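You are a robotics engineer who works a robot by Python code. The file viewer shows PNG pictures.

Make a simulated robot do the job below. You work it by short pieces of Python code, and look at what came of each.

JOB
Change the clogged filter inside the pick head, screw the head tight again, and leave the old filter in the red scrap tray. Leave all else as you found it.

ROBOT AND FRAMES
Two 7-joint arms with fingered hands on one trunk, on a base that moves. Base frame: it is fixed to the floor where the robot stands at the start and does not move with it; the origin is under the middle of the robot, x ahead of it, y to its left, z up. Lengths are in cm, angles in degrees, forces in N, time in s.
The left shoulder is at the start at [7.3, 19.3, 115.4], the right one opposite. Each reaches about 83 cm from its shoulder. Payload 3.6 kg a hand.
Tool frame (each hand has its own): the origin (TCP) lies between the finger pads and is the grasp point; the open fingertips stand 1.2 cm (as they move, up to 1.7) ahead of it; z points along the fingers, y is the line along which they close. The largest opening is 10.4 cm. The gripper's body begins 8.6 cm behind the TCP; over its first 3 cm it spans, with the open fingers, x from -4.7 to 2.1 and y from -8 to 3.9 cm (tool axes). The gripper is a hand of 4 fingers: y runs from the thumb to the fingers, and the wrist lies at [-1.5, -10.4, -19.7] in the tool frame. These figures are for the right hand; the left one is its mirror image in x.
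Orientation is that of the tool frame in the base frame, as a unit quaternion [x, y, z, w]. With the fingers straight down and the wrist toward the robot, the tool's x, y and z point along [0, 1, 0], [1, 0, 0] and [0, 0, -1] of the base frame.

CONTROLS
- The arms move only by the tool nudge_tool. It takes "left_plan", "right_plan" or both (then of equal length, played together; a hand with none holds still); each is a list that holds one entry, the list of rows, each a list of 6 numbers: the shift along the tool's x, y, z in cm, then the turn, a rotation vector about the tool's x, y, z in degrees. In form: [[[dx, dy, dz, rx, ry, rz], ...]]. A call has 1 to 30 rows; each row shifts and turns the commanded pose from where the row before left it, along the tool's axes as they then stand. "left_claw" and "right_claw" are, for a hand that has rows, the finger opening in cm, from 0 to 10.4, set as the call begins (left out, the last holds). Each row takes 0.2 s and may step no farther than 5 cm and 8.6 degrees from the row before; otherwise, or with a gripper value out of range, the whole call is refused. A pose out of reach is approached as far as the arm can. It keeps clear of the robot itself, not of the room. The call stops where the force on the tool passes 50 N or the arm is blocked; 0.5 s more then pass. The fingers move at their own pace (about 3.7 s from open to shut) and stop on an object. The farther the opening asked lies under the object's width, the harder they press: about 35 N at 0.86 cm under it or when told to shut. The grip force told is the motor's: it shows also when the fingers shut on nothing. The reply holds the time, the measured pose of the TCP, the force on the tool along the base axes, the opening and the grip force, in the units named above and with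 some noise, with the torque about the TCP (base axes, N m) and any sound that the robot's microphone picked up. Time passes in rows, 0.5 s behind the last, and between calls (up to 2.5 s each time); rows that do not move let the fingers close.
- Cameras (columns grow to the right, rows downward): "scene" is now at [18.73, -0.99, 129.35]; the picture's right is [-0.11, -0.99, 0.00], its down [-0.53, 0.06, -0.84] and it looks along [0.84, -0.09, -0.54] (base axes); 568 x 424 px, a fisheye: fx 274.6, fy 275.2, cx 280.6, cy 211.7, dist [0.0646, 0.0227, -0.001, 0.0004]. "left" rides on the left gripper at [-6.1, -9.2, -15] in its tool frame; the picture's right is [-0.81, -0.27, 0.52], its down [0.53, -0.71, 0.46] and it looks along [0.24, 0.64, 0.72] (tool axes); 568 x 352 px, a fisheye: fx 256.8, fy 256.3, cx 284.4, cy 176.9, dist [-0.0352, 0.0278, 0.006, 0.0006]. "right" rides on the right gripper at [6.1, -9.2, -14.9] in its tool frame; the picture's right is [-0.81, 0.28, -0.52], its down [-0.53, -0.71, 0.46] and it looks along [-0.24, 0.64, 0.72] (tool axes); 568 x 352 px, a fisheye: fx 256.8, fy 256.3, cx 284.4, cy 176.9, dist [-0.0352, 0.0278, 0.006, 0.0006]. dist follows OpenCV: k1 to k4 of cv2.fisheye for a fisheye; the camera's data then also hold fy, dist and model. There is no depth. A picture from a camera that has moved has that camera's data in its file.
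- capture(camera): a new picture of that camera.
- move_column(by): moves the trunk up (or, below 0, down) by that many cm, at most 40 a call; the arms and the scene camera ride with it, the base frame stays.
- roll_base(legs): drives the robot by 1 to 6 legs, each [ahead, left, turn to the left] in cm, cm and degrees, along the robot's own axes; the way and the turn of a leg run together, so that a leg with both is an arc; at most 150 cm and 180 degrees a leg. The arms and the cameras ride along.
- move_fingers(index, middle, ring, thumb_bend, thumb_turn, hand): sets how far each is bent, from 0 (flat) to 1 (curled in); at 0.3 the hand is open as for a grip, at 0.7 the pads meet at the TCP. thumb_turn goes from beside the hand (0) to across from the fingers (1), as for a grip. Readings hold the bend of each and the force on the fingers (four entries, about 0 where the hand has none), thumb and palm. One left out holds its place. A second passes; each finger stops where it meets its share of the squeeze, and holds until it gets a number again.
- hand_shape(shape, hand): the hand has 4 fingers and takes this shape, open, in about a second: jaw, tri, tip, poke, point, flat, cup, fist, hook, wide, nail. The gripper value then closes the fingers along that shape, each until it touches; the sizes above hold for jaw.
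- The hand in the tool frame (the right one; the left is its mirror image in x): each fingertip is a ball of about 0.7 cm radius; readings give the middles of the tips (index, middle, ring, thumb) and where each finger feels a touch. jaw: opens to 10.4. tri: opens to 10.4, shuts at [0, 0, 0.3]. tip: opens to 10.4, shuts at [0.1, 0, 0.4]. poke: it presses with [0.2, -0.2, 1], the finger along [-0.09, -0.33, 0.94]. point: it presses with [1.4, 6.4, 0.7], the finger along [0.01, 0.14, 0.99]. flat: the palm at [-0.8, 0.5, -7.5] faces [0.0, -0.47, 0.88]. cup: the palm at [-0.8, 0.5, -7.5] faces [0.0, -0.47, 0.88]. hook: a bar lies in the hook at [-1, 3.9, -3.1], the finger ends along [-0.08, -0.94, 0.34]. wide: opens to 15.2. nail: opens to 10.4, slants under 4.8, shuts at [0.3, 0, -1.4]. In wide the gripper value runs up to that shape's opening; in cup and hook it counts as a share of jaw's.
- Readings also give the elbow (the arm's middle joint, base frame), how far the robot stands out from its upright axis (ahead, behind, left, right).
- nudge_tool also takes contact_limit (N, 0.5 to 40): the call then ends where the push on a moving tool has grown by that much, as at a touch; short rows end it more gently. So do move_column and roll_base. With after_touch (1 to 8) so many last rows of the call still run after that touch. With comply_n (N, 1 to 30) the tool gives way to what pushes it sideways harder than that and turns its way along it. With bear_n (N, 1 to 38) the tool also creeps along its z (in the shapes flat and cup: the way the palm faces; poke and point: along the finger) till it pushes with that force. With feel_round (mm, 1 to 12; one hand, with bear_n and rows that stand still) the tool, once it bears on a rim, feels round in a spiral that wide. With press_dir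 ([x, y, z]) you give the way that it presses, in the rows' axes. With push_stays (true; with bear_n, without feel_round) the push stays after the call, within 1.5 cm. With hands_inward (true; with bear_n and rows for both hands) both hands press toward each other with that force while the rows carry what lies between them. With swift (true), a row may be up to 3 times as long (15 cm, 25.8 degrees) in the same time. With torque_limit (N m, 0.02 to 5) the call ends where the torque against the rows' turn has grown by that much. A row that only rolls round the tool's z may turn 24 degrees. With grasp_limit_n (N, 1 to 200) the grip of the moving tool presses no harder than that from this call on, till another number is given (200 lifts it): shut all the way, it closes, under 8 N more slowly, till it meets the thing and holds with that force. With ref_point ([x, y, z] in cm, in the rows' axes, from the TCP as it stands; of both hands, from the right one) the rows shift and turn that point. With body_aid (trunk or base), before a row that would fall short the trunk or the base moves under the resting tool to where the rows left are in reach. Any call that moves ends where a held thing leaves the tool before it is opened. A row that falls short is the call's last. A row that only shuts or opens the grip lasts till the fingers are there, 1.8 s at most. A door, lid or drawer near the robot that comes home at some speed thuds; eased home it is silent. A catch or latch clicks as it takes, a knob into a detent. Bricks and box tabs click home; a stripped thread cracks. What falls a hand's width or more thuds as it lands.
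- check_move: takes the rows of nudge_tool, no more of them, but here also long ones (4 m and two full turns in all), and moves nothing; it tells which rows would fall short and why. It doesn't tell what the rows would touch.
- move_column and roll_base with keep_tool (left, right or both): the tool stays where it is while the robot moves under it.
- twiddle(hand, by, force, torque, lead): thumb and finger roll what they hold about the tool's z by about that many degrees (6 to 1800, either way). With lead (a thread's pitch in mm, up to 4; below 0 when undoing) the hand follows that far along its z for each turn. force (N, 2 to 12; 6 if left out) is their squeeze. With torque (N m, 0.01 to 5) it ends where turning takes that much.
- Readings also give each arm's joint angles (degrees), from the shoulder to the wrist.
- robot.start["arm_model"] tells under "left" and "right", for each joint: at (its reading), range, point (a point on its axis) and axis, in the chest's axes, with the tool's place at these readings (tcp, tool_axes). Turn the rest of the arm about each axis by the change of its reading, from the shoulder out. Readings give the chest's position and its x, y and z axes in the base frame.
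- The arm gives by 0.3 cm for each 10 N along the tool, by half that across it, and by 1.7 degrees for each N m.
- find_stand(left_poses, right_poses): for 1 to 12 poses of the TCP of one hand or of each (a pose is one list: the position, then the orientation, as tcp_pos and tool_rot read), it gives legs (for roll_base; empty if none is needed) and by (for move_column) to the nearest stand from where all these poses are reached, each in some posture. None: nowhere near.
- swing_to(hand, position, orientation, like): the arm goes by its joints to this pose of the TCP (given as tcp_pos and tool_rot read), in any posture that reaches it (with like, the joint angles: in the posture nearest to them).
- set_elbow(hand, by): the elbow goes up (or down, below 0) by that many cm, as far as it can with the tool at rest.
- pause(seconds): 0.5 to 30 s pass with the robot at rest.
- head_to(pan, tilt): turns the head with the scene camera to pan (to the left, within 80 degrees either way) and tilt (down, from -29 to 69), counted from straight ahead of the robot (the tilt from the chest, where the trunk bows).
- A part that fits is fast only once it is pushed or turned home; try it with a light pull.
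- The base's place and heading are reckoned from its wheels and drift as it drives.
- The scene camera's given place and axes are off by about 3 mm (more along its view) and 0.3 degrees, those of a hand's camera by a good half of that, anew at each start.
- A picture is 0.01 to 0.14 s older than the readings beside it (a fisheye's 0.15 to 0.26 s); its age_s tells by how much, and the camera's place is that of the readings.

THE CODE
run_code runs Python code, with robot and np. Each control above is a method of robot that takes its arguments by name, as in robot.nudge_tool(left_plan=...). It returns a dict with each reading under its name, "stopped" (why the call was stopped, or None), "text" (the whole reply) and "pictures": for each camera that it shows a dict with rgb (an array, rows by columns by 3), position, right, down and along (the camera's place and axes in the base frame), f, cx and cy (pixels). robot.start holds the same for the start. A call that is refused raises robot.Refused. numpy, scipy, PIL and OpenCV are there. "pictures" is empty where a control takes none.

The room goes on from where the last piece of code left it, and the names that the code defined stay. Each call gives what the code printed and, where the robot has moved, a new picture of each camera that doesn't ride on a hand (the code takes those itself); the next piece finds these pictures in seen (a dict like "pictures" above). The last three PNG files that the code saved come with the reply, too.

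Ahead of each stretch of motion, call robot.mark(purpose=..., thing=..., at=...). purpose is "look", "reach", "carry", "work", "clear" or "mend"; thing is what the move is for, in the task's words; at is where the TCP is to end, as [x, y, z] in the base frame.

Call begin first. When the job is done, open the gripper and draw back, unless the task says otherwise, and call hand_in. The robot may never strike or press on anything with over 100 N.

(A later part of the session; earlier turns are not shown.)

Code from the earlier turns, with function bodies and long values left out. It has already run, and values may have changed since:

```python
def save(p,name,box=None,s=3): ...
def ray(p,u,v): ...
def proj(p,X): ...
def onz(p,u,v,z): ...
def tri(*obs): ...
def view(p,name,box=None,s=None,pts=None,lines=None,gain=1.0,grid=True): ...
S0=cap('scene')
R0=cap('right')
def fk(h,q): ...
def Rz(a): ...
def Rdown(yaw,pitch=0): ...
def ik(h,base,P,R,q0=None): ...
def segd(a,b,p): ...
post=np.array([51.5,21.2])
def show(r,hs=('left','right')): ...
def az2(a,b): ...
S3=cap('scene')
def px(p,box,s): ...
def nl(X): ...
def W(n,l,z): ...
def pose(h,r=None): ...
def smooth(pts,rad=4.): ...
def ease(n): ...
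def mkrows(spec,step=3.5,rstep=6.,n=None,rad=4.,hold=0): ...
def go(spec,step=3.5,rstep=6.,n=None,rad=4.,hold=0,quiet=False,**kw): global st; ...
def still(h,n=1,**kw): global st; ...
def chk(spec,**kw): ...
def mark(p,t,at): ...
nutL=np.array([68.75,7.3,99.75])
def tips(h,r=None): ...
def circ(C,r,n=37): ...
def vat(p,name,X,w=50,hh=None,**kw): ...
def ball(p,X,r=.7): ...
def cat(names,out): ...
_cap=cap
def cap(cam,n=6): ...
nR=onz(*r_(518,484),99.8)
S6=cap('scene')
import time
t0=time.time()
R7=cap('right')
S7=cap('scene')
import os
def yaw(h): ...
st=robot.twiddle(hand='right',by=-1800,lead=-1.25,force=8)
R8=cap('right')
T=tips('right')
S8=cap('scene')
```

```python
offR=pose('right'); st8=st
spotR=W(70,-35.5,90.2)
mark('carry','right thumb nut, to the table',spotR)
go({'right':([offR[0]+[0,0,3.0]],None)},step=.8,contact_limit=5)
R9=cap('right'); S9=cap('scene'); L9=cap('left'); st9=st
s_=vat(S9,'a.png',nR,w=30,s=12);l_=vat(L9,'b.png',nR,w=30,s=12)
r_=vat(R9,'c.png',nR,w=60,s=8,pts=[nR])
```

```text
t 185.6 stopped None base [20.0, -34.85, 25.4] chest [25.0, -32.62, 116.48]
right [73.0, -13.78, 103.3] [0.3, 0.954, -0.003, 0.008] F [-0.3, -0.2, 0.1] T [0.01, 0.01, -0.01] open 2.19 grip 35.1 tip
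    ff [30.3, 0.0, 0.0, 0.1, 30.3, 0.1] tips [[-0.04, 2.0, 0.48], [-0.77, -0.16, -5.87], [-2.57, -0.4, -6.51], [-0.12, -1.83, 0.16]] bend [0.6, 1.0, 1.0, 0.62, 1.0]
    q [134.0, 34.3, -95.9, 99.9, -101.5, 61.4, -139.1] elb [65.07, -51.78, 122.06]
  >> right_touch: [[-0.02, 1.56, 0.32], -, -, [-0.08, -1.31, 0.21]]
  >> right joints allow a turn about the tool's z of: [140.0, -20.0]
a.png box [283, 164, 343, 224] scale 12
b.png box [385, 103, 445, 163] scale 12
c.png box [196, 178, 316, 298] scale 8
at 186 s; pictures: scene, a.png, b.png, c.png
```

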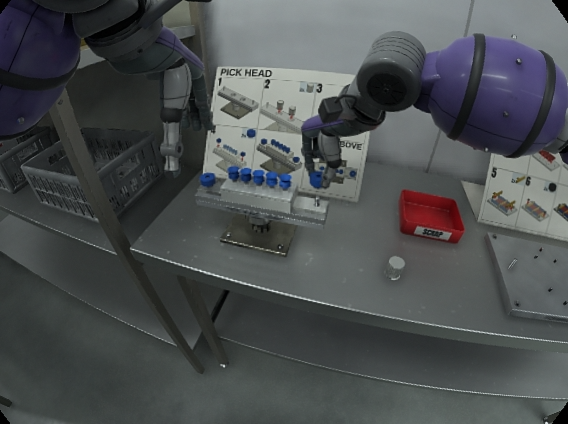

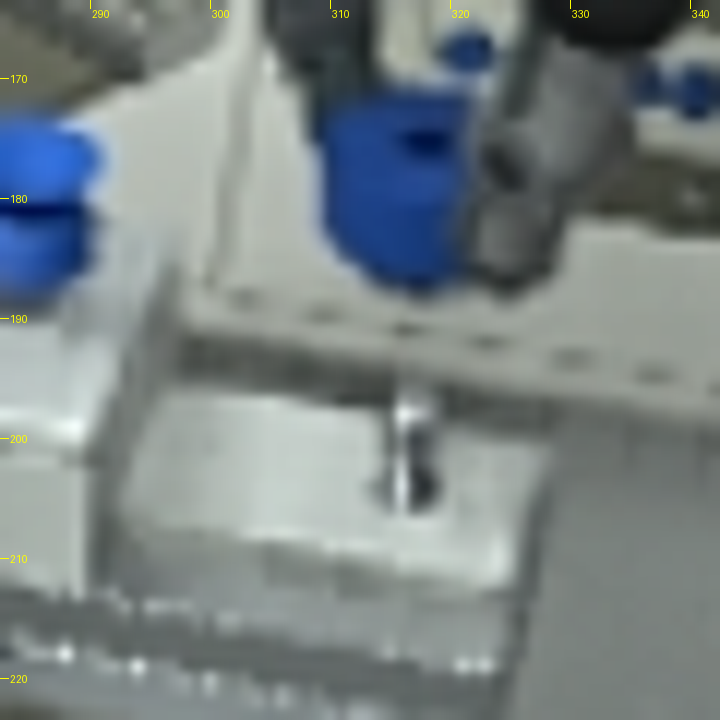

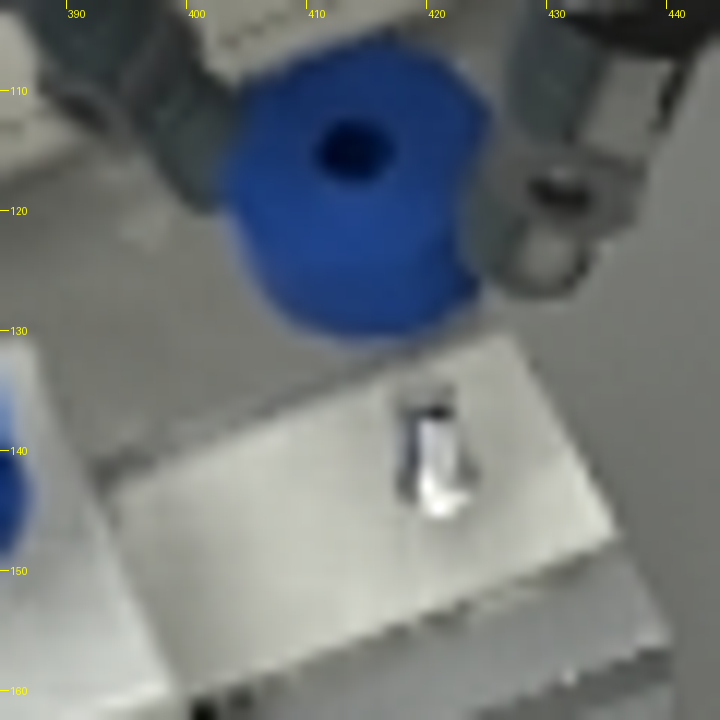

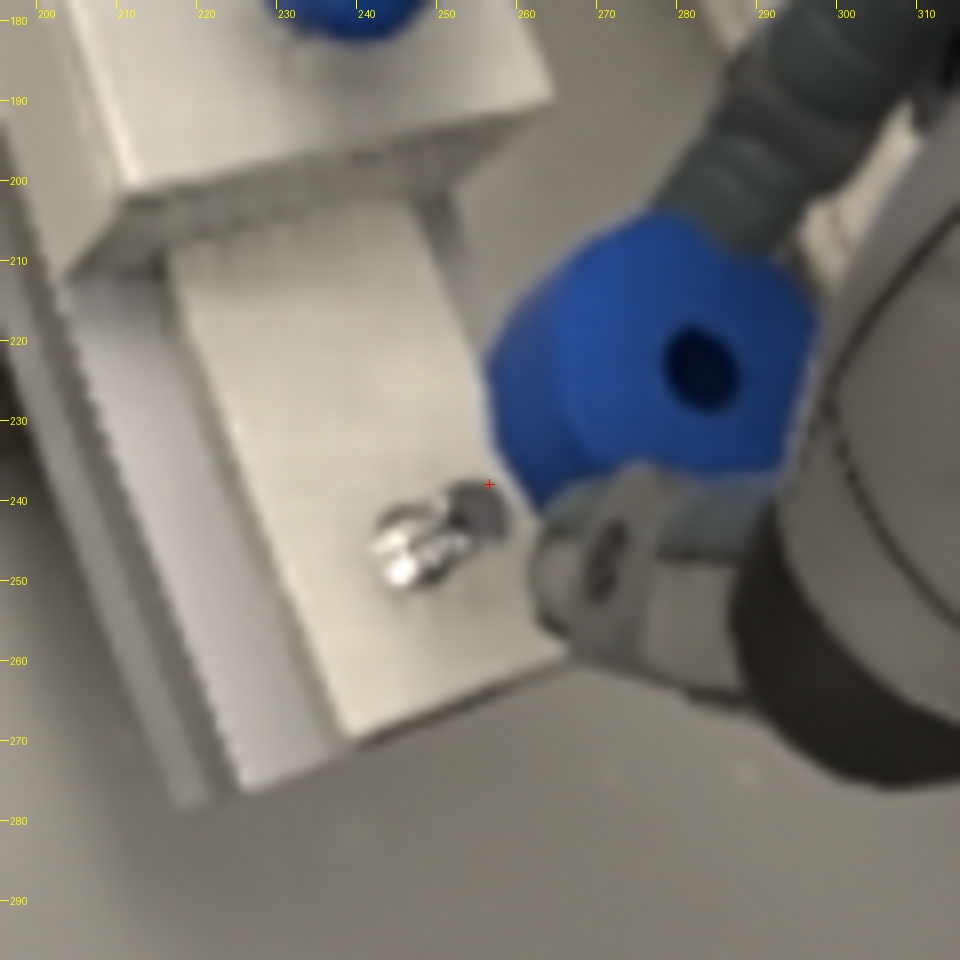

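```python
print('stud top',tri(s_(413,405),l_(428,400)),tri(s_(413,405),l_(428,400),r_(478,510)), onz(*r_(478,510),99.45))
print('stud base',tri(s_(408,492),l_(437,478)),tri(s_(408,492),l_(437,478),r_(415,547)), onz(*r_(415,547),97.9))
print('post right edge',az2((S0,95,180),(R0,52,130)),az2((S0,95,180),(S3,92,170)), 'left edge',az2((S0,70,180),(R0,42,130)),az2((S0,70,180),(S3,70,170)))
base=(20,-34.85,25.4); q=None
for y in range(-30,131,15):
    q,e,pts=ik('left',base,nutL,Rdown(y))
    print(y,'err %.2f'%e,q.round(0),'elb',pts[3].round(0),'w',pts[5].round(0),pts[6].round(0),'post %.1f'%min(segd(pts[i][:2],pts[i+1][:2],pp) for i in range(3,6) for pp in (post,np.array([55.4,22]))))
view(S3,'a.png',(0,0,240,400),s=2.5,gain=1.6)
```

```text
stud top (array([ 72.76, -14.4 ,  99.62]), [0.15, 0.15]) (array([ 72.86, -14.24,  99.6 ]), [0.24, 0.19, 0.31]) [ 73.06136161 -13.89731526  99.45      ]
stud base (array([ 72.88, -14.38,  97.91]), [0.19, 0.19]) (array([ 72.96, -14.23,  97.89]), [0.28, 0.19, 0.29]) [ 73.03792353 -13.94095329  97.9       ]
post right edge [ 54.  23. 114.] [ 54.  23. 114.] left edge [ 53.  27. 115.] [ 51.  25. 116.]
-30 err 0.00 [100.  37. -47.  76.  82. -81. -26.] elb [ 34.  12. 109.] w [ 60.  14. 119.] [ 63.  12. 115.] post 7.1
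-15 err 0.00 [101.  41. -52.  84.  76. -76.  -5.] elb [ 32.  13. 109.] w [ 59.  11. 119.] [ 62.  11. 115.] post 8.4
0 err 0.00 [103.  43. -58.  90.  67. -75.  16.] elb [ 31.  14. 110.] w [ 58.   9. 119.] [ 62.   9. 115.] post 10.0
15 err 0.00 [105.  43. -62.  94.  59. -79.  35.] elb [ 32.  14. 111.] w [ 58.   6. 119.] [ 61.   7. 115.] post 11.6
30 err 0.00 [107.  41. -65.  96.  52. -86.  53.] elb [ 33.  13. 111.] w [ 59.   3. 119.] [ 62.   5. 115.] post 12.7
45 err 0.00 [109.  37. -68.  95.  47. -94.  68.] elb [ 35.  12. 112.] w [ 60.   1. 119.] [ 63.   3. 115.] post 13.3
60 err 0.00 [ 110.   33.  -70.   91.   45. -103.   81.] elb [ 37.  11. 112.] w [ 62.  -1. 119.] [ 64.   2. 115.] post 13.8
75 err 0.00 [ 112.   28.  -71.   85.   44. -110.   93.] elb [ 39.   9. 113.] w [ 65.  -2. 119.] [ 65.   1. 115.] post 14.6
90 err 0.00 [ 116.   24.  -77.   77.   48. -115.  106.] elb [ 41.   7. 114.] w [ 67.  -3. 119.] [ 67.   0. 115.] post 15.5
105 err 0.00 [ 123.   19.  -89.   67.   61. -115.  120.] elb [ 42.   5. 117.] w [ 70.  -3. 119.] [ 69.   0. 115.] post 16.6
120 err 0.00 [ 127.   13.  -98.   55.   73. -115.  130.] elb [ 44.   3. 119.] w [ 73.  -2. 119.] [ 71.   0. 115.] post 18.3
a.png box [0, 0, 240, 400] scale 2.5
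at 186 s; pictures: a.png
```

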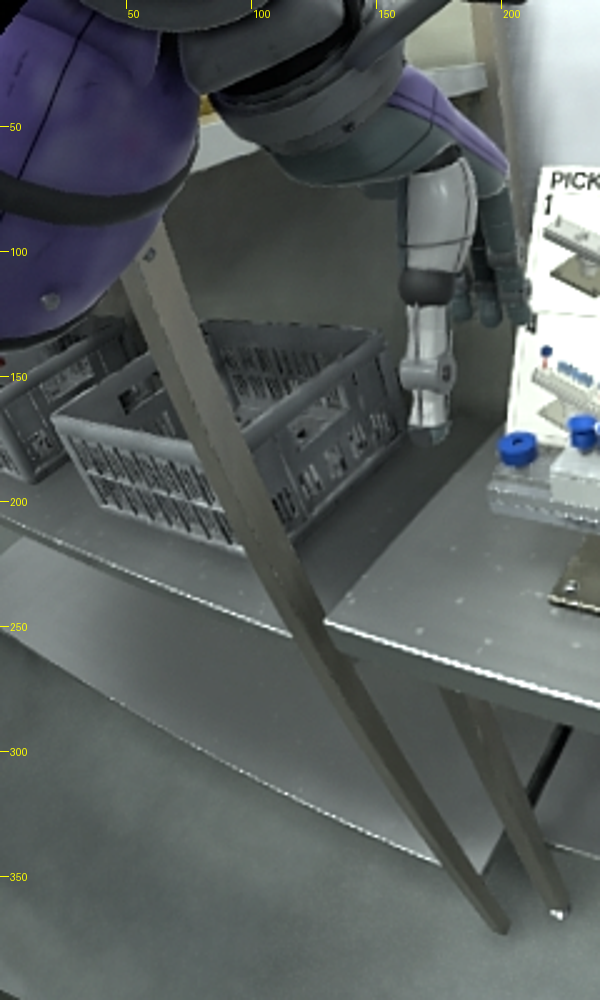

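```python
P=pose('right')[0]
go({'right':([W(70,-35.5,103.5),W(70,-35.5,92.2)],None)},step=2.5,rad=5,grasp_limit_n=12)
if not st['stopped']:
    go({'right':([W(70,-35.5,89.2)],None)},n=14,contact_limit=2.5)
R10=cap('right'); S10=cap('scene'); P=pose('right')[0]
s_=vat(S10,'a.png',P,w=30,s=12);r_=vat(R10,'c.png',P,w=60,s=6)
```

```text
t 188.1 stopped None base [20.0, -34.85, 25.4] chest [25.02, -32.6, 116.4]
right [75.23, -22.86, 92.27] [0.3, 0.954, -0.003, 0.008] F [-0.4, 0.1, -0.4] T [0.01, 0.01, -0.03] open 2.24 grip 12.2 tip
    ff [11.2, 0.0, 0.0, 0.1, 11.2, 0.0] tips [[0.16, 1.77, 0.44], [-0.82, -0.14, -5.74], [-2.57, -0.4, -6.51], [0.09, -2.09, 0.33]] bend [0.61, 1.0, 1.0, 0.6, 1.0]
    q [123.3, 50.2, -101.6, 109.1, -113.2, 50.4, -141.7] elb [64.0, -60.1, 116.56]
  >> right_touch: [[0.1, 1.45, 0.4], -, -, [0.1, -1.58, 0.36]]
  >> right joints allow a turn about the tool's z of: [340.0, -10.0]
t 190.9 stopped stopped in row 11 (right hand): the force on the tool changed by as much as was asked; the commanded pose now lies on the row's line, as far along as the tool got base [20.0, -34.85, 25.4] chest [25.0, -32.61, 116.4]
right [75.26, -22.67, 90.0] [0.3, 0.954, -0.003, 0.008] F [0.2, 0.1, -0.1] T [0.03, -0.02, 0.02] open 2.27 grip 12.1 tip
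    ff [11.5, 0.1, 0.0, 0.0, 11.4, 0.1] tips [[0.16, 1.77, 0.44], [-0.82, -0.14, -5.74], [-2.57, -0.4, -6.51], [0.09, -2.09, 0.33]] bend [0.61, 1.0, 1.0, 0.6, 1.0]
    q [120.5, 49.7, -102.1, 108.4, -116.6, 48.7, -140.3] elb [64.36, -59.83, 115.35]
  >> right_touch: [[0.08, 1.37, 0.43], -, -, [0.05, -1.65, 0.33]]
  >> right joints allow a turn about the tool's z of: [330.0, -10.0]
  >> stopped in row 11 (right hand): the force on the tool changed by as much as was asked; the commanded pose now lies on the row's line, as far along as the tool got
a.png box [325, 212, 385, 272] scale 12
c.png box [220, 166, 340, 286] scale 6
at 191 s; pictures: scene, a.png, c.png
```

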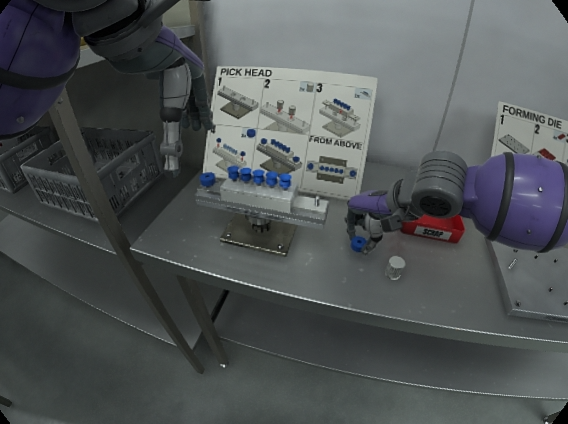

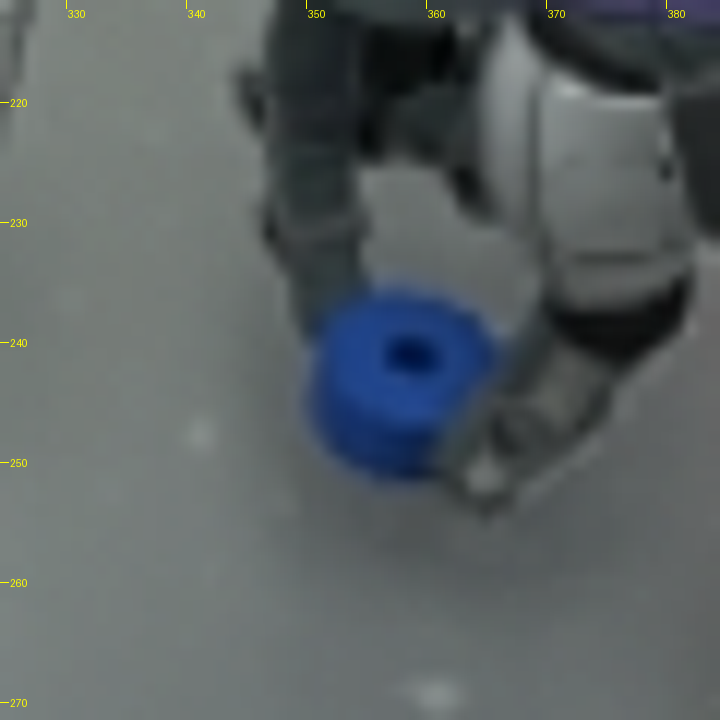

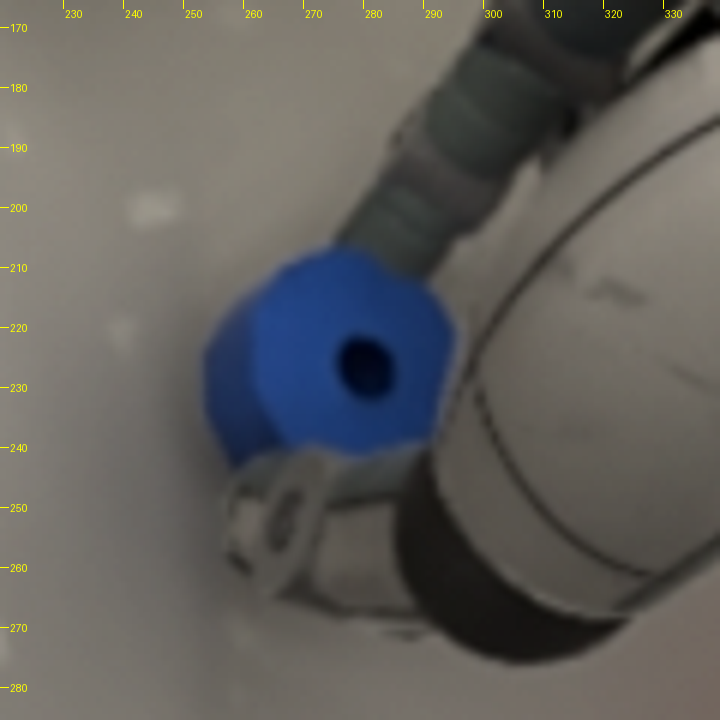

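```python
putR=pose('right')
mark('clear','right thumb nut',putR[0]+[0,0,12])
still('right',1,right_claw=4.8)
R11=cap('right'); st11=st; vat(R11,'a.png',putR[0],w=60,s=6)
go({'right':([putR[0]+[0,0,4],W(66,-36,104)],None)},step=2.5)
mark('reach','left thumb nut of the pick head',nutL+[0,0,-.2])
st=robot.hand_shape(shape='tip',hand='left')
go({'left':([nutL+[-1,-1,7],nutL+[0,0,3.2]],Rdown(5))},left_claw=5.0,step=2.2)
S12=cap('scene');L12=cap('left');R12=cap('right'); st12=st; T=tips('left')
s_=vat(S12,'b.png',nutL+[0,0,2],w=40,s=9,pts=[T[0],T[3],nutL]);l_=vat(L12,'c.png',nutL+[0,0,2],w=70,pts=[T[0],T[3],nutL],lines=[circ(nutL,1.5),circ(nutL-[0,0,1.3],1.5)])
```

```text
t 192.4 stopped None base [20.0, -34.85, 25.4] chest [25.01, -32.6, 116.4]
right [75.27, -22.68, 89.97] [0.3, 0.954, -0.003, 0.008] F [0.2, 0.4, -0.6] T [0.0, 0.02, 0.01] open 4.73 grip 0.1 tip
    ff [0.1, 0.0, 0.0, 0.1, 0.1, 0.0] tips [[0.01, 3.16, 0.36], [-0.73, -0.35, -4.78], [-2.47, -0.7, -5.69], [0.02, -3.23, 0.31]] bend [0.51, 0.93, 0.95, 0.52, 1.0]
    q [120.5, 49.7, -102.1, 108.4, -116.6, 48.7, -140.3] elb [64.36, -59.83, 115.35]
  >> left_mean force: [0.02, 0.03, -0.17]
  >> right_mean force: [-0.03, 0.16, 0.39]
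  >> right joints allow a turn about the tool's z of: [330.0, -10.0]
a.png box [220, 166, 340, 286] scale 6
t 194.7 stopped None base [20.0, -34.85, 25.4] chest [24.99, -32.64, 116.17]
right [71.24, -24.21, 104.14] [0.3, 0.954, -0.003, 0.008] F [0.3, -0.3, -0.7] T [0.02, -0.03, -0.02] open 4.73 grip 0.0 tip
    ff [0.0, 0.0, 0.0, 0.0, 0.1, 0.0] tips [[0.01, 3.16, 0.36], [-0.73, -0.35, -4.78], [-2.45, -0.68, -5.57], [0.02, -3.23, 0.31]] bend [0.51, 0.93, 0.95, 0.52, 1.0]
    q [136.7, 53.5, -94.6, 117.4, -99.3, 63.9, -141.7] elb [62.58, -62.24, 121.2]
  >> right joints allow a turn about the tool's z of: [320.0, -20.0]
t 198.6 stopped None base [20.0, -34.85, 25.4] chest [25.0, -32.64, 116.19]
left [68.8, 7.17, 102.94] [0.675, 0.738, -0.002, 0.0] F [0.1, -0.2, -0.6] T [-0.01, 0.03, -0.02] open 4.95 grip 0.0 tip
    ff [0.0, 0.1, 0.1, 0.0, 0.0, 0.0] tips [[0.02, 3.2, 0.41], [0.89, -0.42, -4.69], [2.39, -0.72, -5.49], [0.03, -3.31, 0.25]] bend [0.51, 0.93, 0.95, 0.51, 1.0]
    q [110.1, 44.3, -62.5, 91.0, 69.1, -76.7, 22.8] elb [31.45, 13.87, 112.59]
  >> left joints allow a turn about the tool's z of: [80.0, -130.0]
b.png box [162, 127, 242, 207] scale 9
c.png box [224, 160, 364, 300] scale 7
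at 199 s; pictures: scene, a.png, b.png, c.png
```

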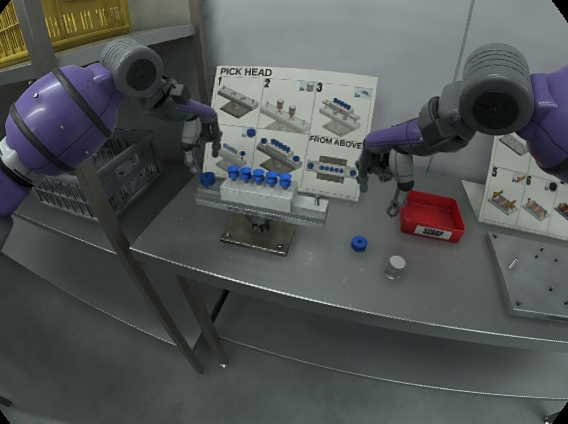

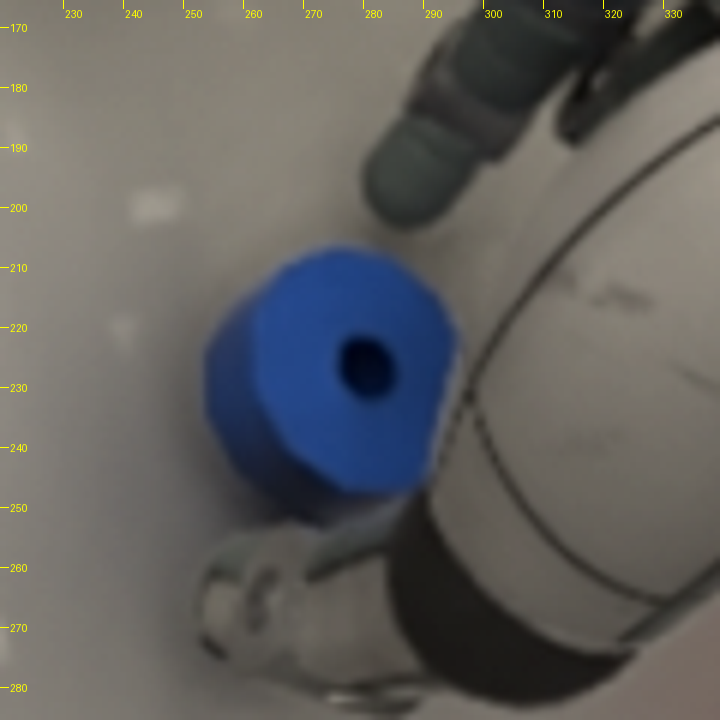

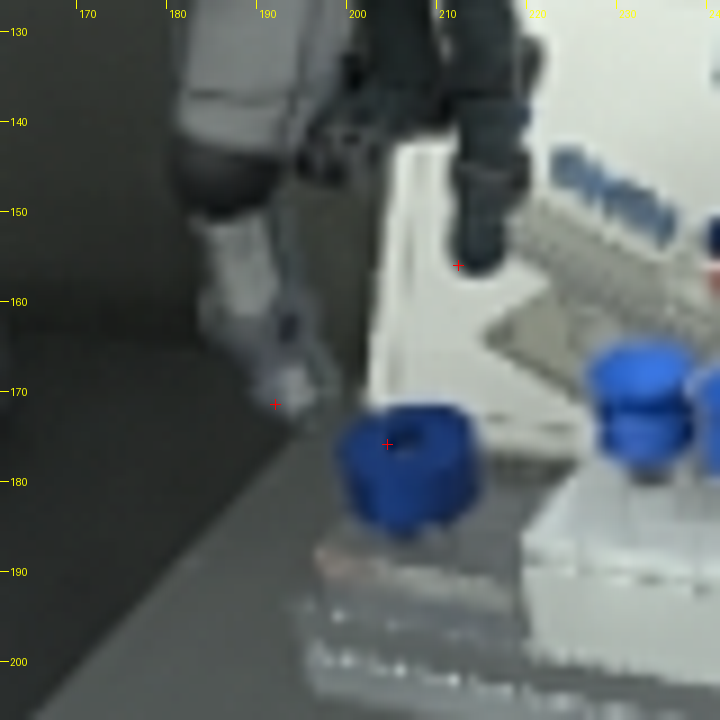

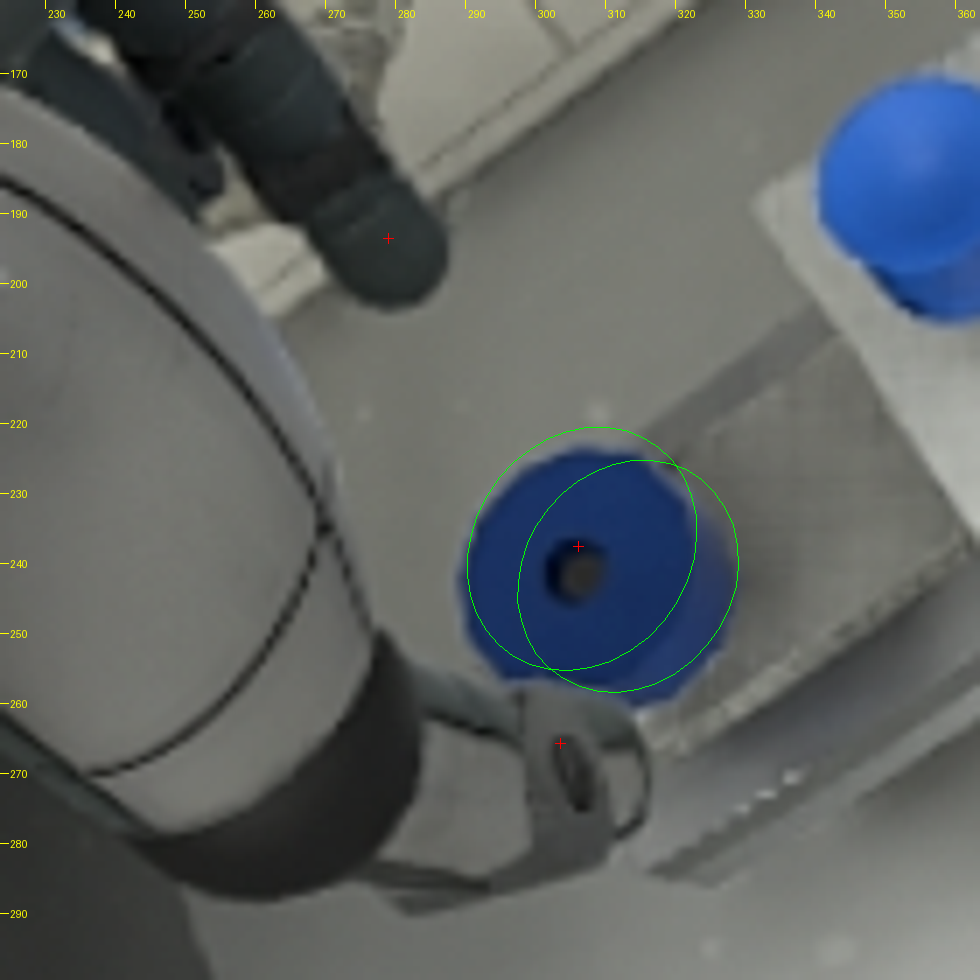

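```python
def cap(cam,n=6):
    p=_cap(cam,n)
    if cam=='right': p['cx']-=2
    if cam=='left': p['cx']-=.5; p['cy']+=1.5
    return p
L12['cx']+=.5; L12['cy']+=1.5
nL=onz(*l_(575,572),99.65); print(nL)
go({'left':([nL+[0,0,1.8],nL+[0,0,-.28]],Rdown(0))},step=1.0,contact_limit=6,left_claw=4.4)
S13=cap('scene');L13=cap('left');R13=cap('right');T=tips('left')
s_=vat(S13,'a.png',nL,w=40,s=9,pts=[T[0],T[3],nL]);r_=vat(R13,'b.png',nL,w=40,s=9,pts=[T[0],T[3],nL]);l_=vat(L13,'c.png',nL,w=60,pts=[T[0],T[3],nL],lines=[circ(nL,1.5),circ(nL-[0,0,1.2],1.5)])
```

```text
[68.66001928  7.47428761 99.65      ]
t 200.5 stopped None base [20.0, -34.85, 25.4] chest [24.99, -32.64, 116.19]
left [68.66, 7.53, 99.37] [0.707, 0.707, 0.001, 0.002] F [-0.2, -0.7, 0.2] T [-0.03, 0.01, 0.0] open 4.17 grip 0.1 tip
    ff [0.0, 0.1, 0.0, 0.1, 0.0, 0.1] tips [[-0.04, 2.85, 0.47], [0.89, -0.42, -4.69], [2.39, -0.72, -5.49], [0.01, -3.05, 0.22]] bend [0.53, 0.93, 0.95, 0.53, 1.0]
    q [105.6, 45.5, -62.5, 90.7, 69.9, -71.7, 16.3] elb [30.79, 13.82, 110.82]
  >> left joints allow a turn about the tool's z of: [80.0, -140.0]
a.png box [163, 136, 243, 216] scale 9
b.png box [162, -15, 242, 65] scale 9
c.png box [224, 166, 344, 286] scale 8
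at 201 s; pictures: scene, a.png, b.png, c.png
```

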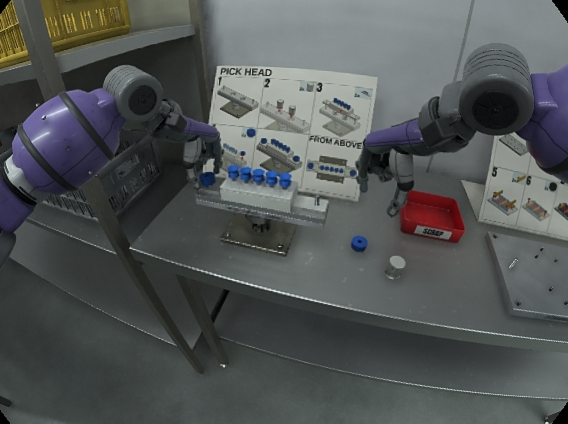

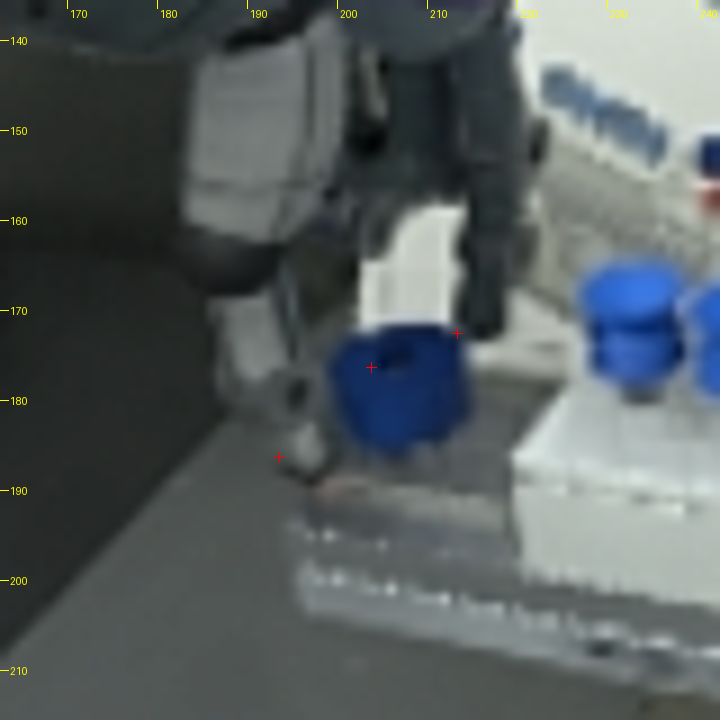

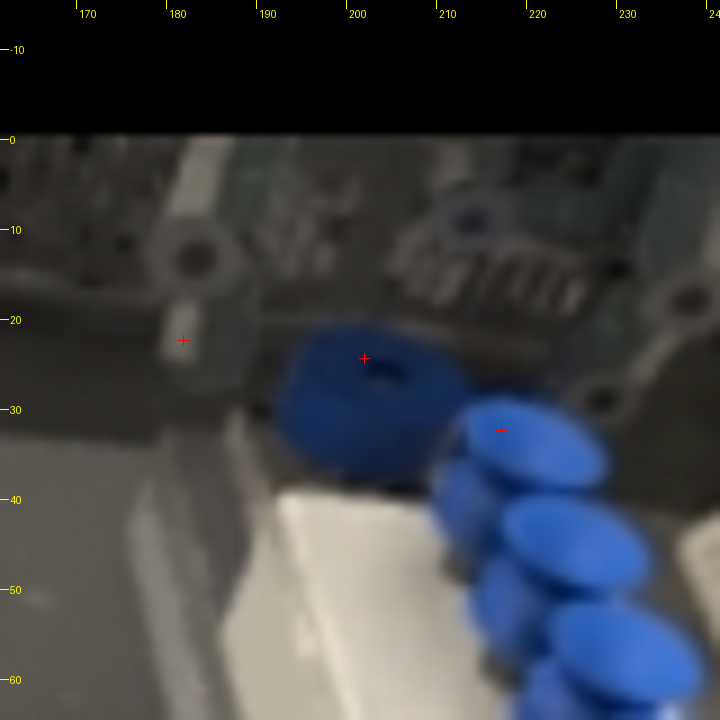

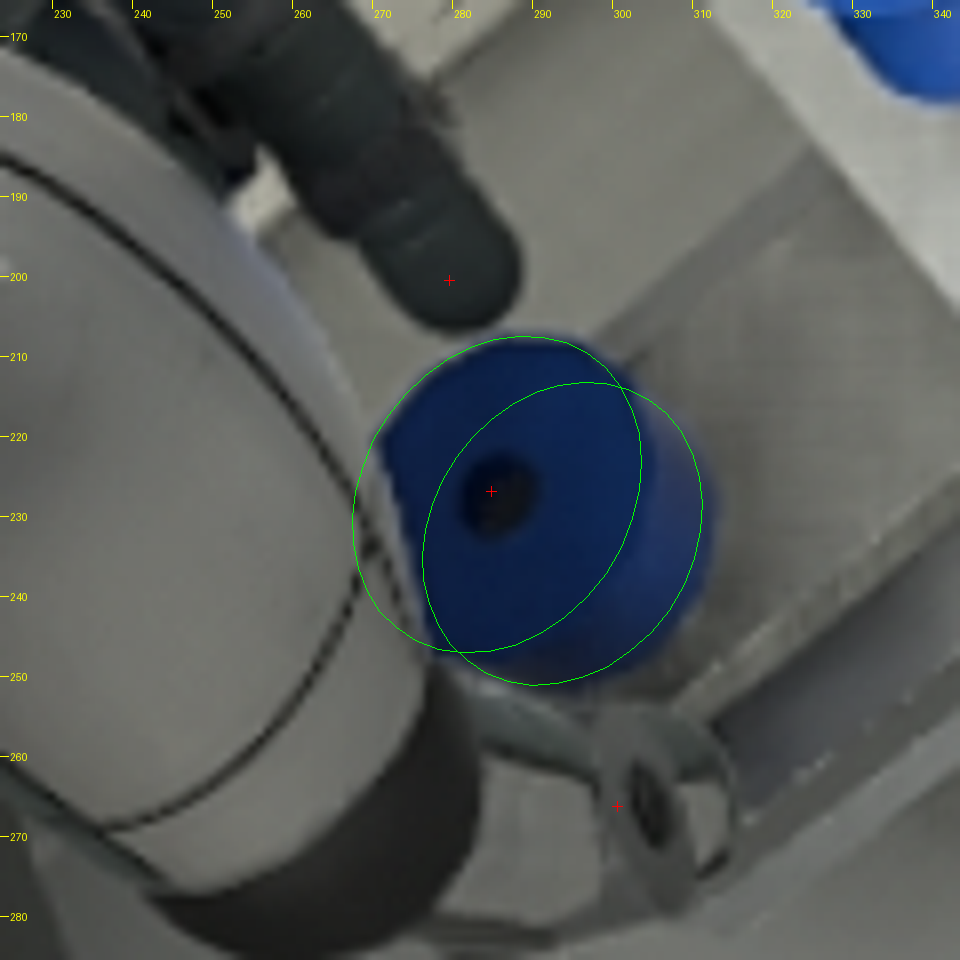

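```python
Z=[0.]*6
def nudge(h,rows,quiet=False,**kw):
    global st
    st=robot.nudge_tool(**{h+'_plan':[[[float(x) for x in r] for r in rows]]},**kw)
    if not quiet: brief(h)
    return st['stopped']
def brief(h):
    print(st['t'],st[h+'_tcp_pos'],'yaw %.1f'%yaw(h),'F',st[h+'_wrist_force'],st.get(h+'_mean force',''),'T',st[h+'_wrist_torque'],'op',st[h+'_opening'],'ff',st[h+'_finger forces'],st.get(h+'_touch',''),st['stopped'] or '',[ (k,st[k]) for k in st if 'sound' in k or 'hear' in k])
mark('work','left thumb nut of the pick head',nL+[0,0,.4])
nudge('left',[Z,[0,0,0,0,0,-2.5],[0,0,0,0,0,-2.5]],left_claw=0,grasp_limit_n=20,contact_limit=12)
if not st['stopped']:
    nudge('left',[[0,0,0,0,0,-a] for a in (5,9,12,12,12,10,5)],contact_limit=10)
S14=cap('scene');L14=cap('left');R14=cap('right');T=tips('left')
s_=vat(S14,'a.png',nL,w=40,s=9);l_=vat(L14,'c.png',nL,w=90,s=5,pts=[T[0],T[3],nL],lines=[circ(nL,1.5),circ(nL-[0,0,1.2],1.5)])
```

```text
202.4 [68.68, 7.45, 99.43] yaw 4.8 F [3.3, -1.4, 0.4]  T [0.0, -0.02, -0.03] op 2.03 ff [21.4, 0.0, 0.0, 0.1, 18.8, 0.1] [[0.04, 1.54, 0.34], None, None, [-0.1, -1.47, 0.28]]  []
204.3 [68.81, 7.72, 99.37] yaw 69.9 F [6.8, 0.4, 1.7]  T [0.03, 0.0, -0.01] op 2.09 ff [21.9, 0.0, 0.0, 0.1, 19.0, 0.0] [[0.09, 1.51, 0.36], None, None, [-0.3, -1.47, 0.38]]  []
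a.png box [163, 136, 243, 216] scale 9
c.png box [194, 139, 374, 319] scale 5
at 204 s; pictures: scene, a.png, c.png
```

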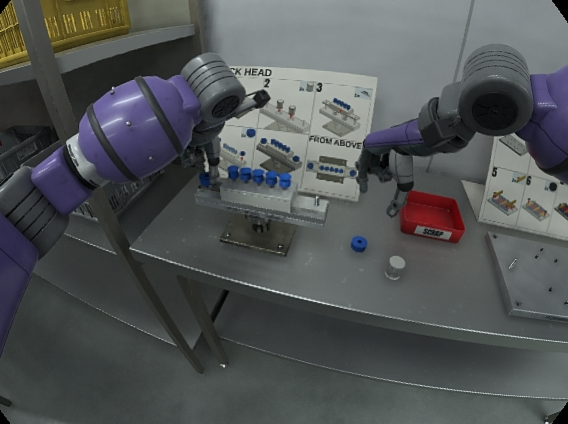

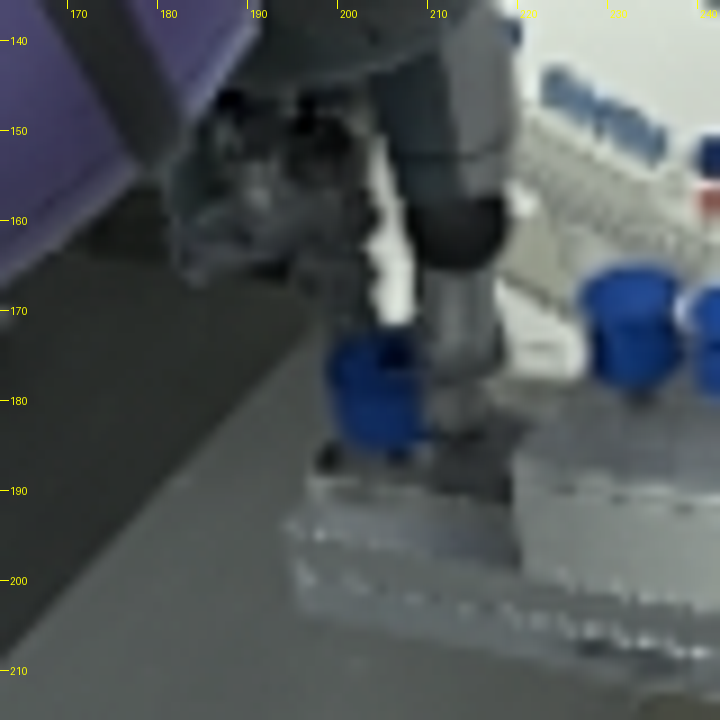

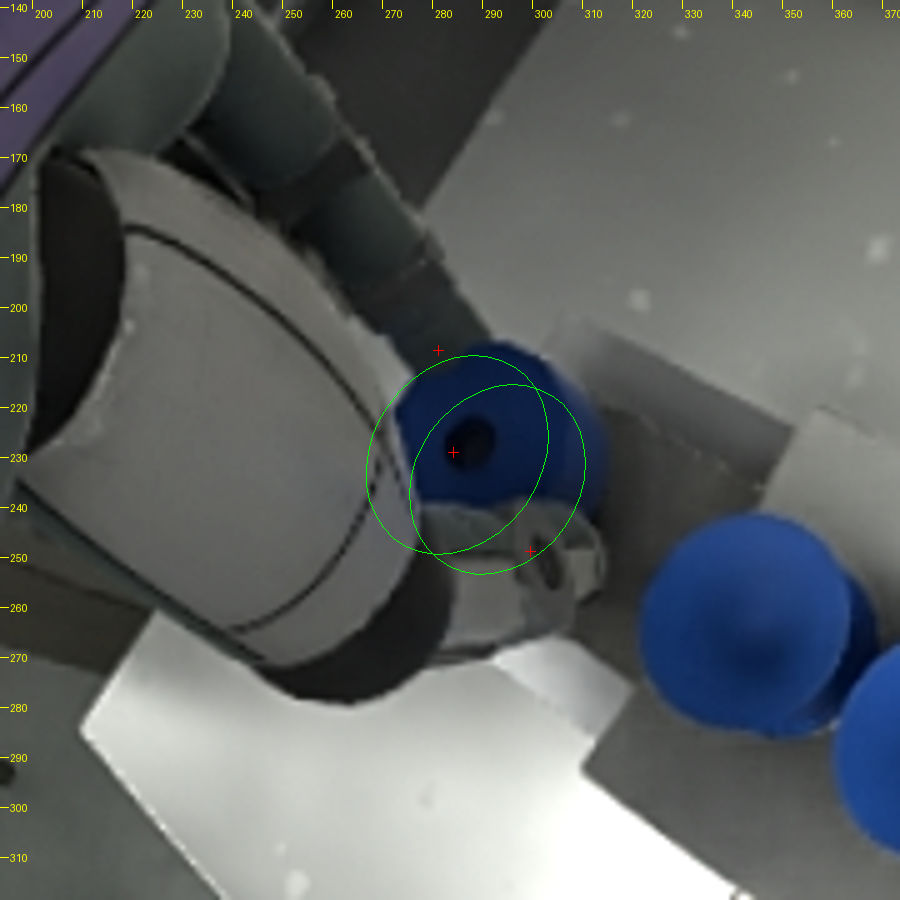

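```python
def rolls(a,n=6):
    e=np.diff(np.r_[0,ease(n)]); return [[0,0,0,0,0,a*x] for x in e]
def back(h,ang,shift=(0,0,0),op=3.9):
    # open, turn back by ang (about tool z), last row carries a small shift given in base axes
    R=pose(h)[1]; last=np.sign(ang)*3; Rl=R@Rz(ang-last)
    return nudge(h,[Z]+rolls(ang-last,5)+[list(Rl.T@np.array(shift,float))+[0,0,last]],quiet=True,**{h+'_claw':op},contact_limit=15)
def stroke(h,ang,g=8,**kw):
    return nudge(h,[Z]+rolls(ang,6),**{h+'_claw':0},grasp_limit_n=g,contact_limit=15,**kw)
totL=70
for i in range(3):
    if back('left',73 if i==0 else 78,(0.12,0,0.025) if i==0 else (0,0,.027)): break
    brief('left')
    if stroke('left',-78): break
    totL+=78
print(totL,st['stopped'])
L15=cap('left');T=tips('left');l_=vat(L15,'c.png',nL,w=90,s=5,pts=[T[0],T[3],nL])
```

```text
207.8 [68.7, 7.56, 99.57] yaw -3.1 F [-0.2, 1.1, -0.2]  T [0.01, 0.0, 0.02] op 4.03 ff [0.0, 0.0, 0.0, 0.1, 0.0, 0.0]   []
210.5 [68.84, 7.78, 99.48] yaw 75.2 F [5.6, 1.0, 0.6]  T [0.02, -0.03, -0.03] op 2.67 ff [8.6, 0.0, 0.1, 0.0, 6.5, 0.0] [[0.01, 1.52, 0.35], None, None, [0.13, -1.47, 0.29]]  []
213.9 [68.8, 7.44, 99.41] yaw -3.2 F [1.3, 0.0, -1.2]  T [0.0, 0.0, -0.03] op 3.9 ff [0.1, 0.0, 0.1, 0.0, 0.0, 0.0]   []
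216.5 [68.86, 7.64, 99.45] yaw 75.2 F [4.5, 1.7, -1.1]  T [0.0, 0.0, -0.03] op 2.41 ff [8.9, 0.0, 0.0, 0.0, 6.2, 0.1] [[-0.06, 1.47, 0.38], None, None, [-0.14, -1.39, 0.29]]  []
219.8 [68.81, 7.6, 99.46] yaw -3.2 F [0.2, -0.2, 0.3]  T [-0.02, 0.02, -0.01] op 3.87 ff [0.0, 0.0, 0.1, 0.0, 0.0, 0.0]   []
222.4 [68.81, 7.62, 99.46] yaw 75.4 F [3.2, 1.6, -0.5]  T [-0.01, 0.0, -0.05] op 2.81 ff [7.6, 0.0, 0.1, 0.0, 5.4, 0.0] [[-0.03, 1.6, 0.33], None, None, [-0.07, -1.41, 0.36]]  []
304 None
c.png box [194, 138, 374, 318] scale 5
at 222 s; pictures: scene, c.png
```

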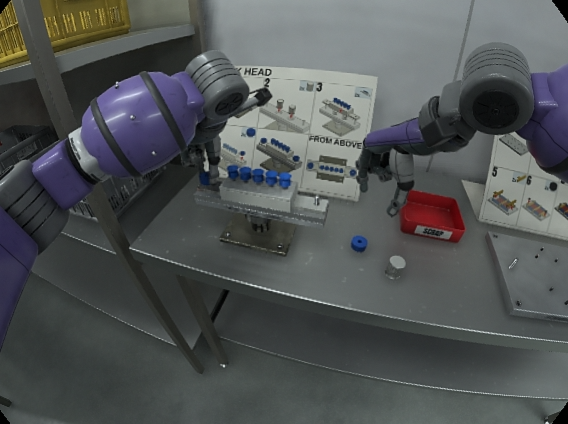

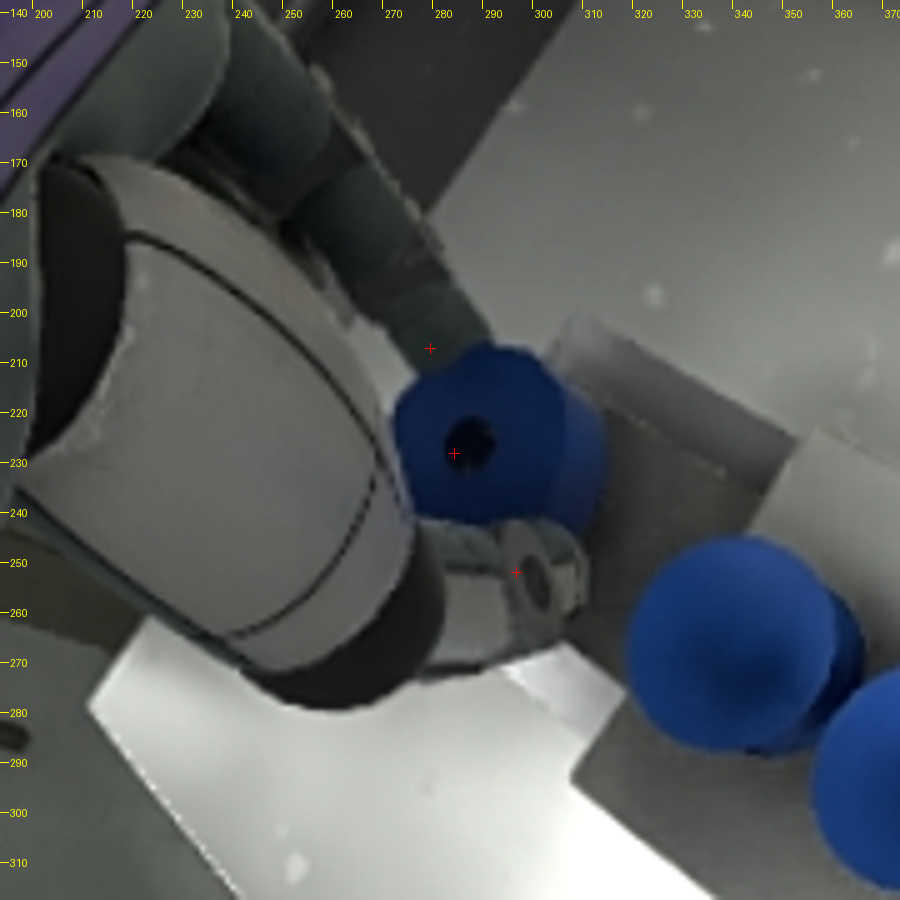

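```python
for i in range(15):
    if back('left',78,(0.08,0.03,0.027) if i==0 else (0,0,.027)): brief('left'); break
    if stroke('left',-78): break
    totL+=78
    if np.linalg.norm(st['left_wrist_force'])>9 or st['left_opening']<1.8: break
print(totL,st['stopped'])
S16=cap('scene');s_=vat(S16,'a.png',nL,w=40,s=9)
L16=cap('left');T=tips('left');l_=vat(L16,'c.png',nL,w=90,s=5,pts=[T[0],T[3],nL])
```

```text
227.8 [68.91, 7.65, 99.56] yaw 75.3 F [4.2, 0.5, -0.8]  T [0.05, 0.0, 0.0] op 2.55 ff [8.2, 0.0, 0.0, 0.2, 6.4, 0.0] [[0.11, 1.48, 0.42], None, None, [-0.01, -1.59, 0.34]]  []
233.8 [68.9, 7.76, 99.45] yaw 74.9 F [2.4, 0.9, 0.6]  T [0.01, -0.01, -0.02] op 2.3 ff [8.1, 0.1, 0.0, 0.0, 7.0, 0.0] [[-0.1, 1.5, 0.5], None, None, [0.05, -1.59, 0.23]]  []
239.2 [68.84, 7.72, 99.55] yaw 74.9 F [0.9, -0.2, 0.3]  T [-0.02, -0.01, -0.01] op 2.33 ff [7.9, 0.0, 0.1, 0.0, 7.4, 0.0] [[-0.02, 1.53, 0.33], None, None, [0.06, -1.49, 0.34]]  []
244.6 [68.74, 7.7, 99.63] yaw 75.1 F [2.7, 2.3, -0.1]  T [0.01, -0.01, -0.04] op 2.41 ff [9.2, 0.0, 0.1, 0.0, 7.0, 0.1] [[0.11, 1.5, 0.48], None, None, [-0.17, -1.54, 0.25]]  []
249.8 [68.95, 7.7, 99.64] yaw 75.2 F [2.7, 0.3, 0.4]  T [0.03, 0.0, -0.03] op 2.79 ff [8.1, 0.0, 0.1, 0.0, 5.7, 0.1] [[0.01, 1.56, 0.45], None, None, [0.12, -1.58, 0.36]]  []
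255.1 [68.93, 7.7, 99.69] yaw 74.8 F [2.1, 2.1, 0.9]  T [0.01, 0.0, -0.07] op 2.7 ff [8.0, 0.0, 0.0, 0.0, 6.0, 0.0] [[-0.03, 1.56, 0.47], None, None, [-0.02, -1.43, 0.25]]  []
260.4 [68.85, 7.66, 99.7] yaw 74.7 F [0.2, -0.5, 0.5]  T [0.02, -0.03, -0.04] op 2.66 ff [6.9, 0.0, 0.0, 0.1, 6.8, 0.1] [[-0.03, 1.5, 0.33], None, None, [0.07, -1.47, 0.35]]  []
265.8 [68.86, 7.67, 99.7] yaw 74.7 F [2.1, 0.6, -0.6]  T [0.04, -0.04, -0.04] op 2.75 ff [8.2, 0.0, 0.0, 0.0, 7.5, 0.0] [[0.13, 1.57, 0.41], None, None, [0.06, -1.52, 0.28]]  []
271.2 [68.76, 7.62, 99.82] yaw 74.9 F [-0.1, 1.3, 0.9]  T [0.01, 0.0, -0.07] op 2.57 ff [5.6, 0.1, 0.1, 0.0, 4.6, 0.0] [[-0.08, 1.52, 0.34], None, None, [0.11, -1.5, 0.32]]  []
276.5 [69.01, 7.71, 99.79] yaw 74.7 F [2.1, 1.0, 0.8]  T [0.03, 0.02, -0.01] op 2.67 ff [8.3, 0.0, 0.1, 0.0, 6.2, 0.0] [[-0.02, 1.42, 0.4], None, None, [-0.17, -1.46, 0.35]]  []
281.8 [68.95, 7.68, 99.8] yaw 75.1 F [3.5, 1.3, 0.2]  T [0.0, -0.04, -0.07] op 2.76 ff [8.7, 0.0, 0.1, 0.1, 6.5, 0.1] [[0.01, 1.47, 0.42], None, None, [-0.02, -1.61, 0.4]]  []
287.2 [68.92, 7.65, 99.76] yaw 74.9 F [2.8, 2.3, 0.6]  T [0.03, 0.04, 0.02] op 2.56 ff [7.7, 0.1, 0.0, 0.1, 5.3, 0.0] [[-0.06, 1.48, 0.44], None, None, [0.1, -1.47, 0.29]]  []
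292.6 [68.82, 7.79, 99.9] yaw 74.6 F [1.6, 1.7, 0.0]  T [0.02, -0.01, -0.01] op 2.61 ff [7.9, 0.1, 0.0, 0.0, 5.7, 0.1] [[-0.07, 1.52, 0.39], None, None, [-0.06, -1.42, 0.34]]  []
297.9 [68.98, 7.72, 99.84] yaw 74.7 F [0.5, 3.0, -1.0]  T [0.0, -0.02, -0.02] op 2.77 ff [8.2, 0.0, 0.0, 0.0, 5.4, 0.1] [[-0.03, 1.51, 0.48], None, None, [-0.22, -1.59, 0.31]]  []
303.1 [68.85, 7.71, 100.0] yaw 74.8 F [1.7, 1.8, 0.6]  T [0.02, -0.05, -0.02] op 2.39 ff [7.6, 0.0, 0.0, 0.1, 6.1, 0.0] [[-0.08, 1.5, 0.39], None, None, [-0.02, -1.62, 0.26]]  []
1474 None
a.png box [163, 136, 243, 216] scale 9
c.png box [198, 143, 378, 323] scale 5
at 303 s; pictures: scene, a.png, c.png
```

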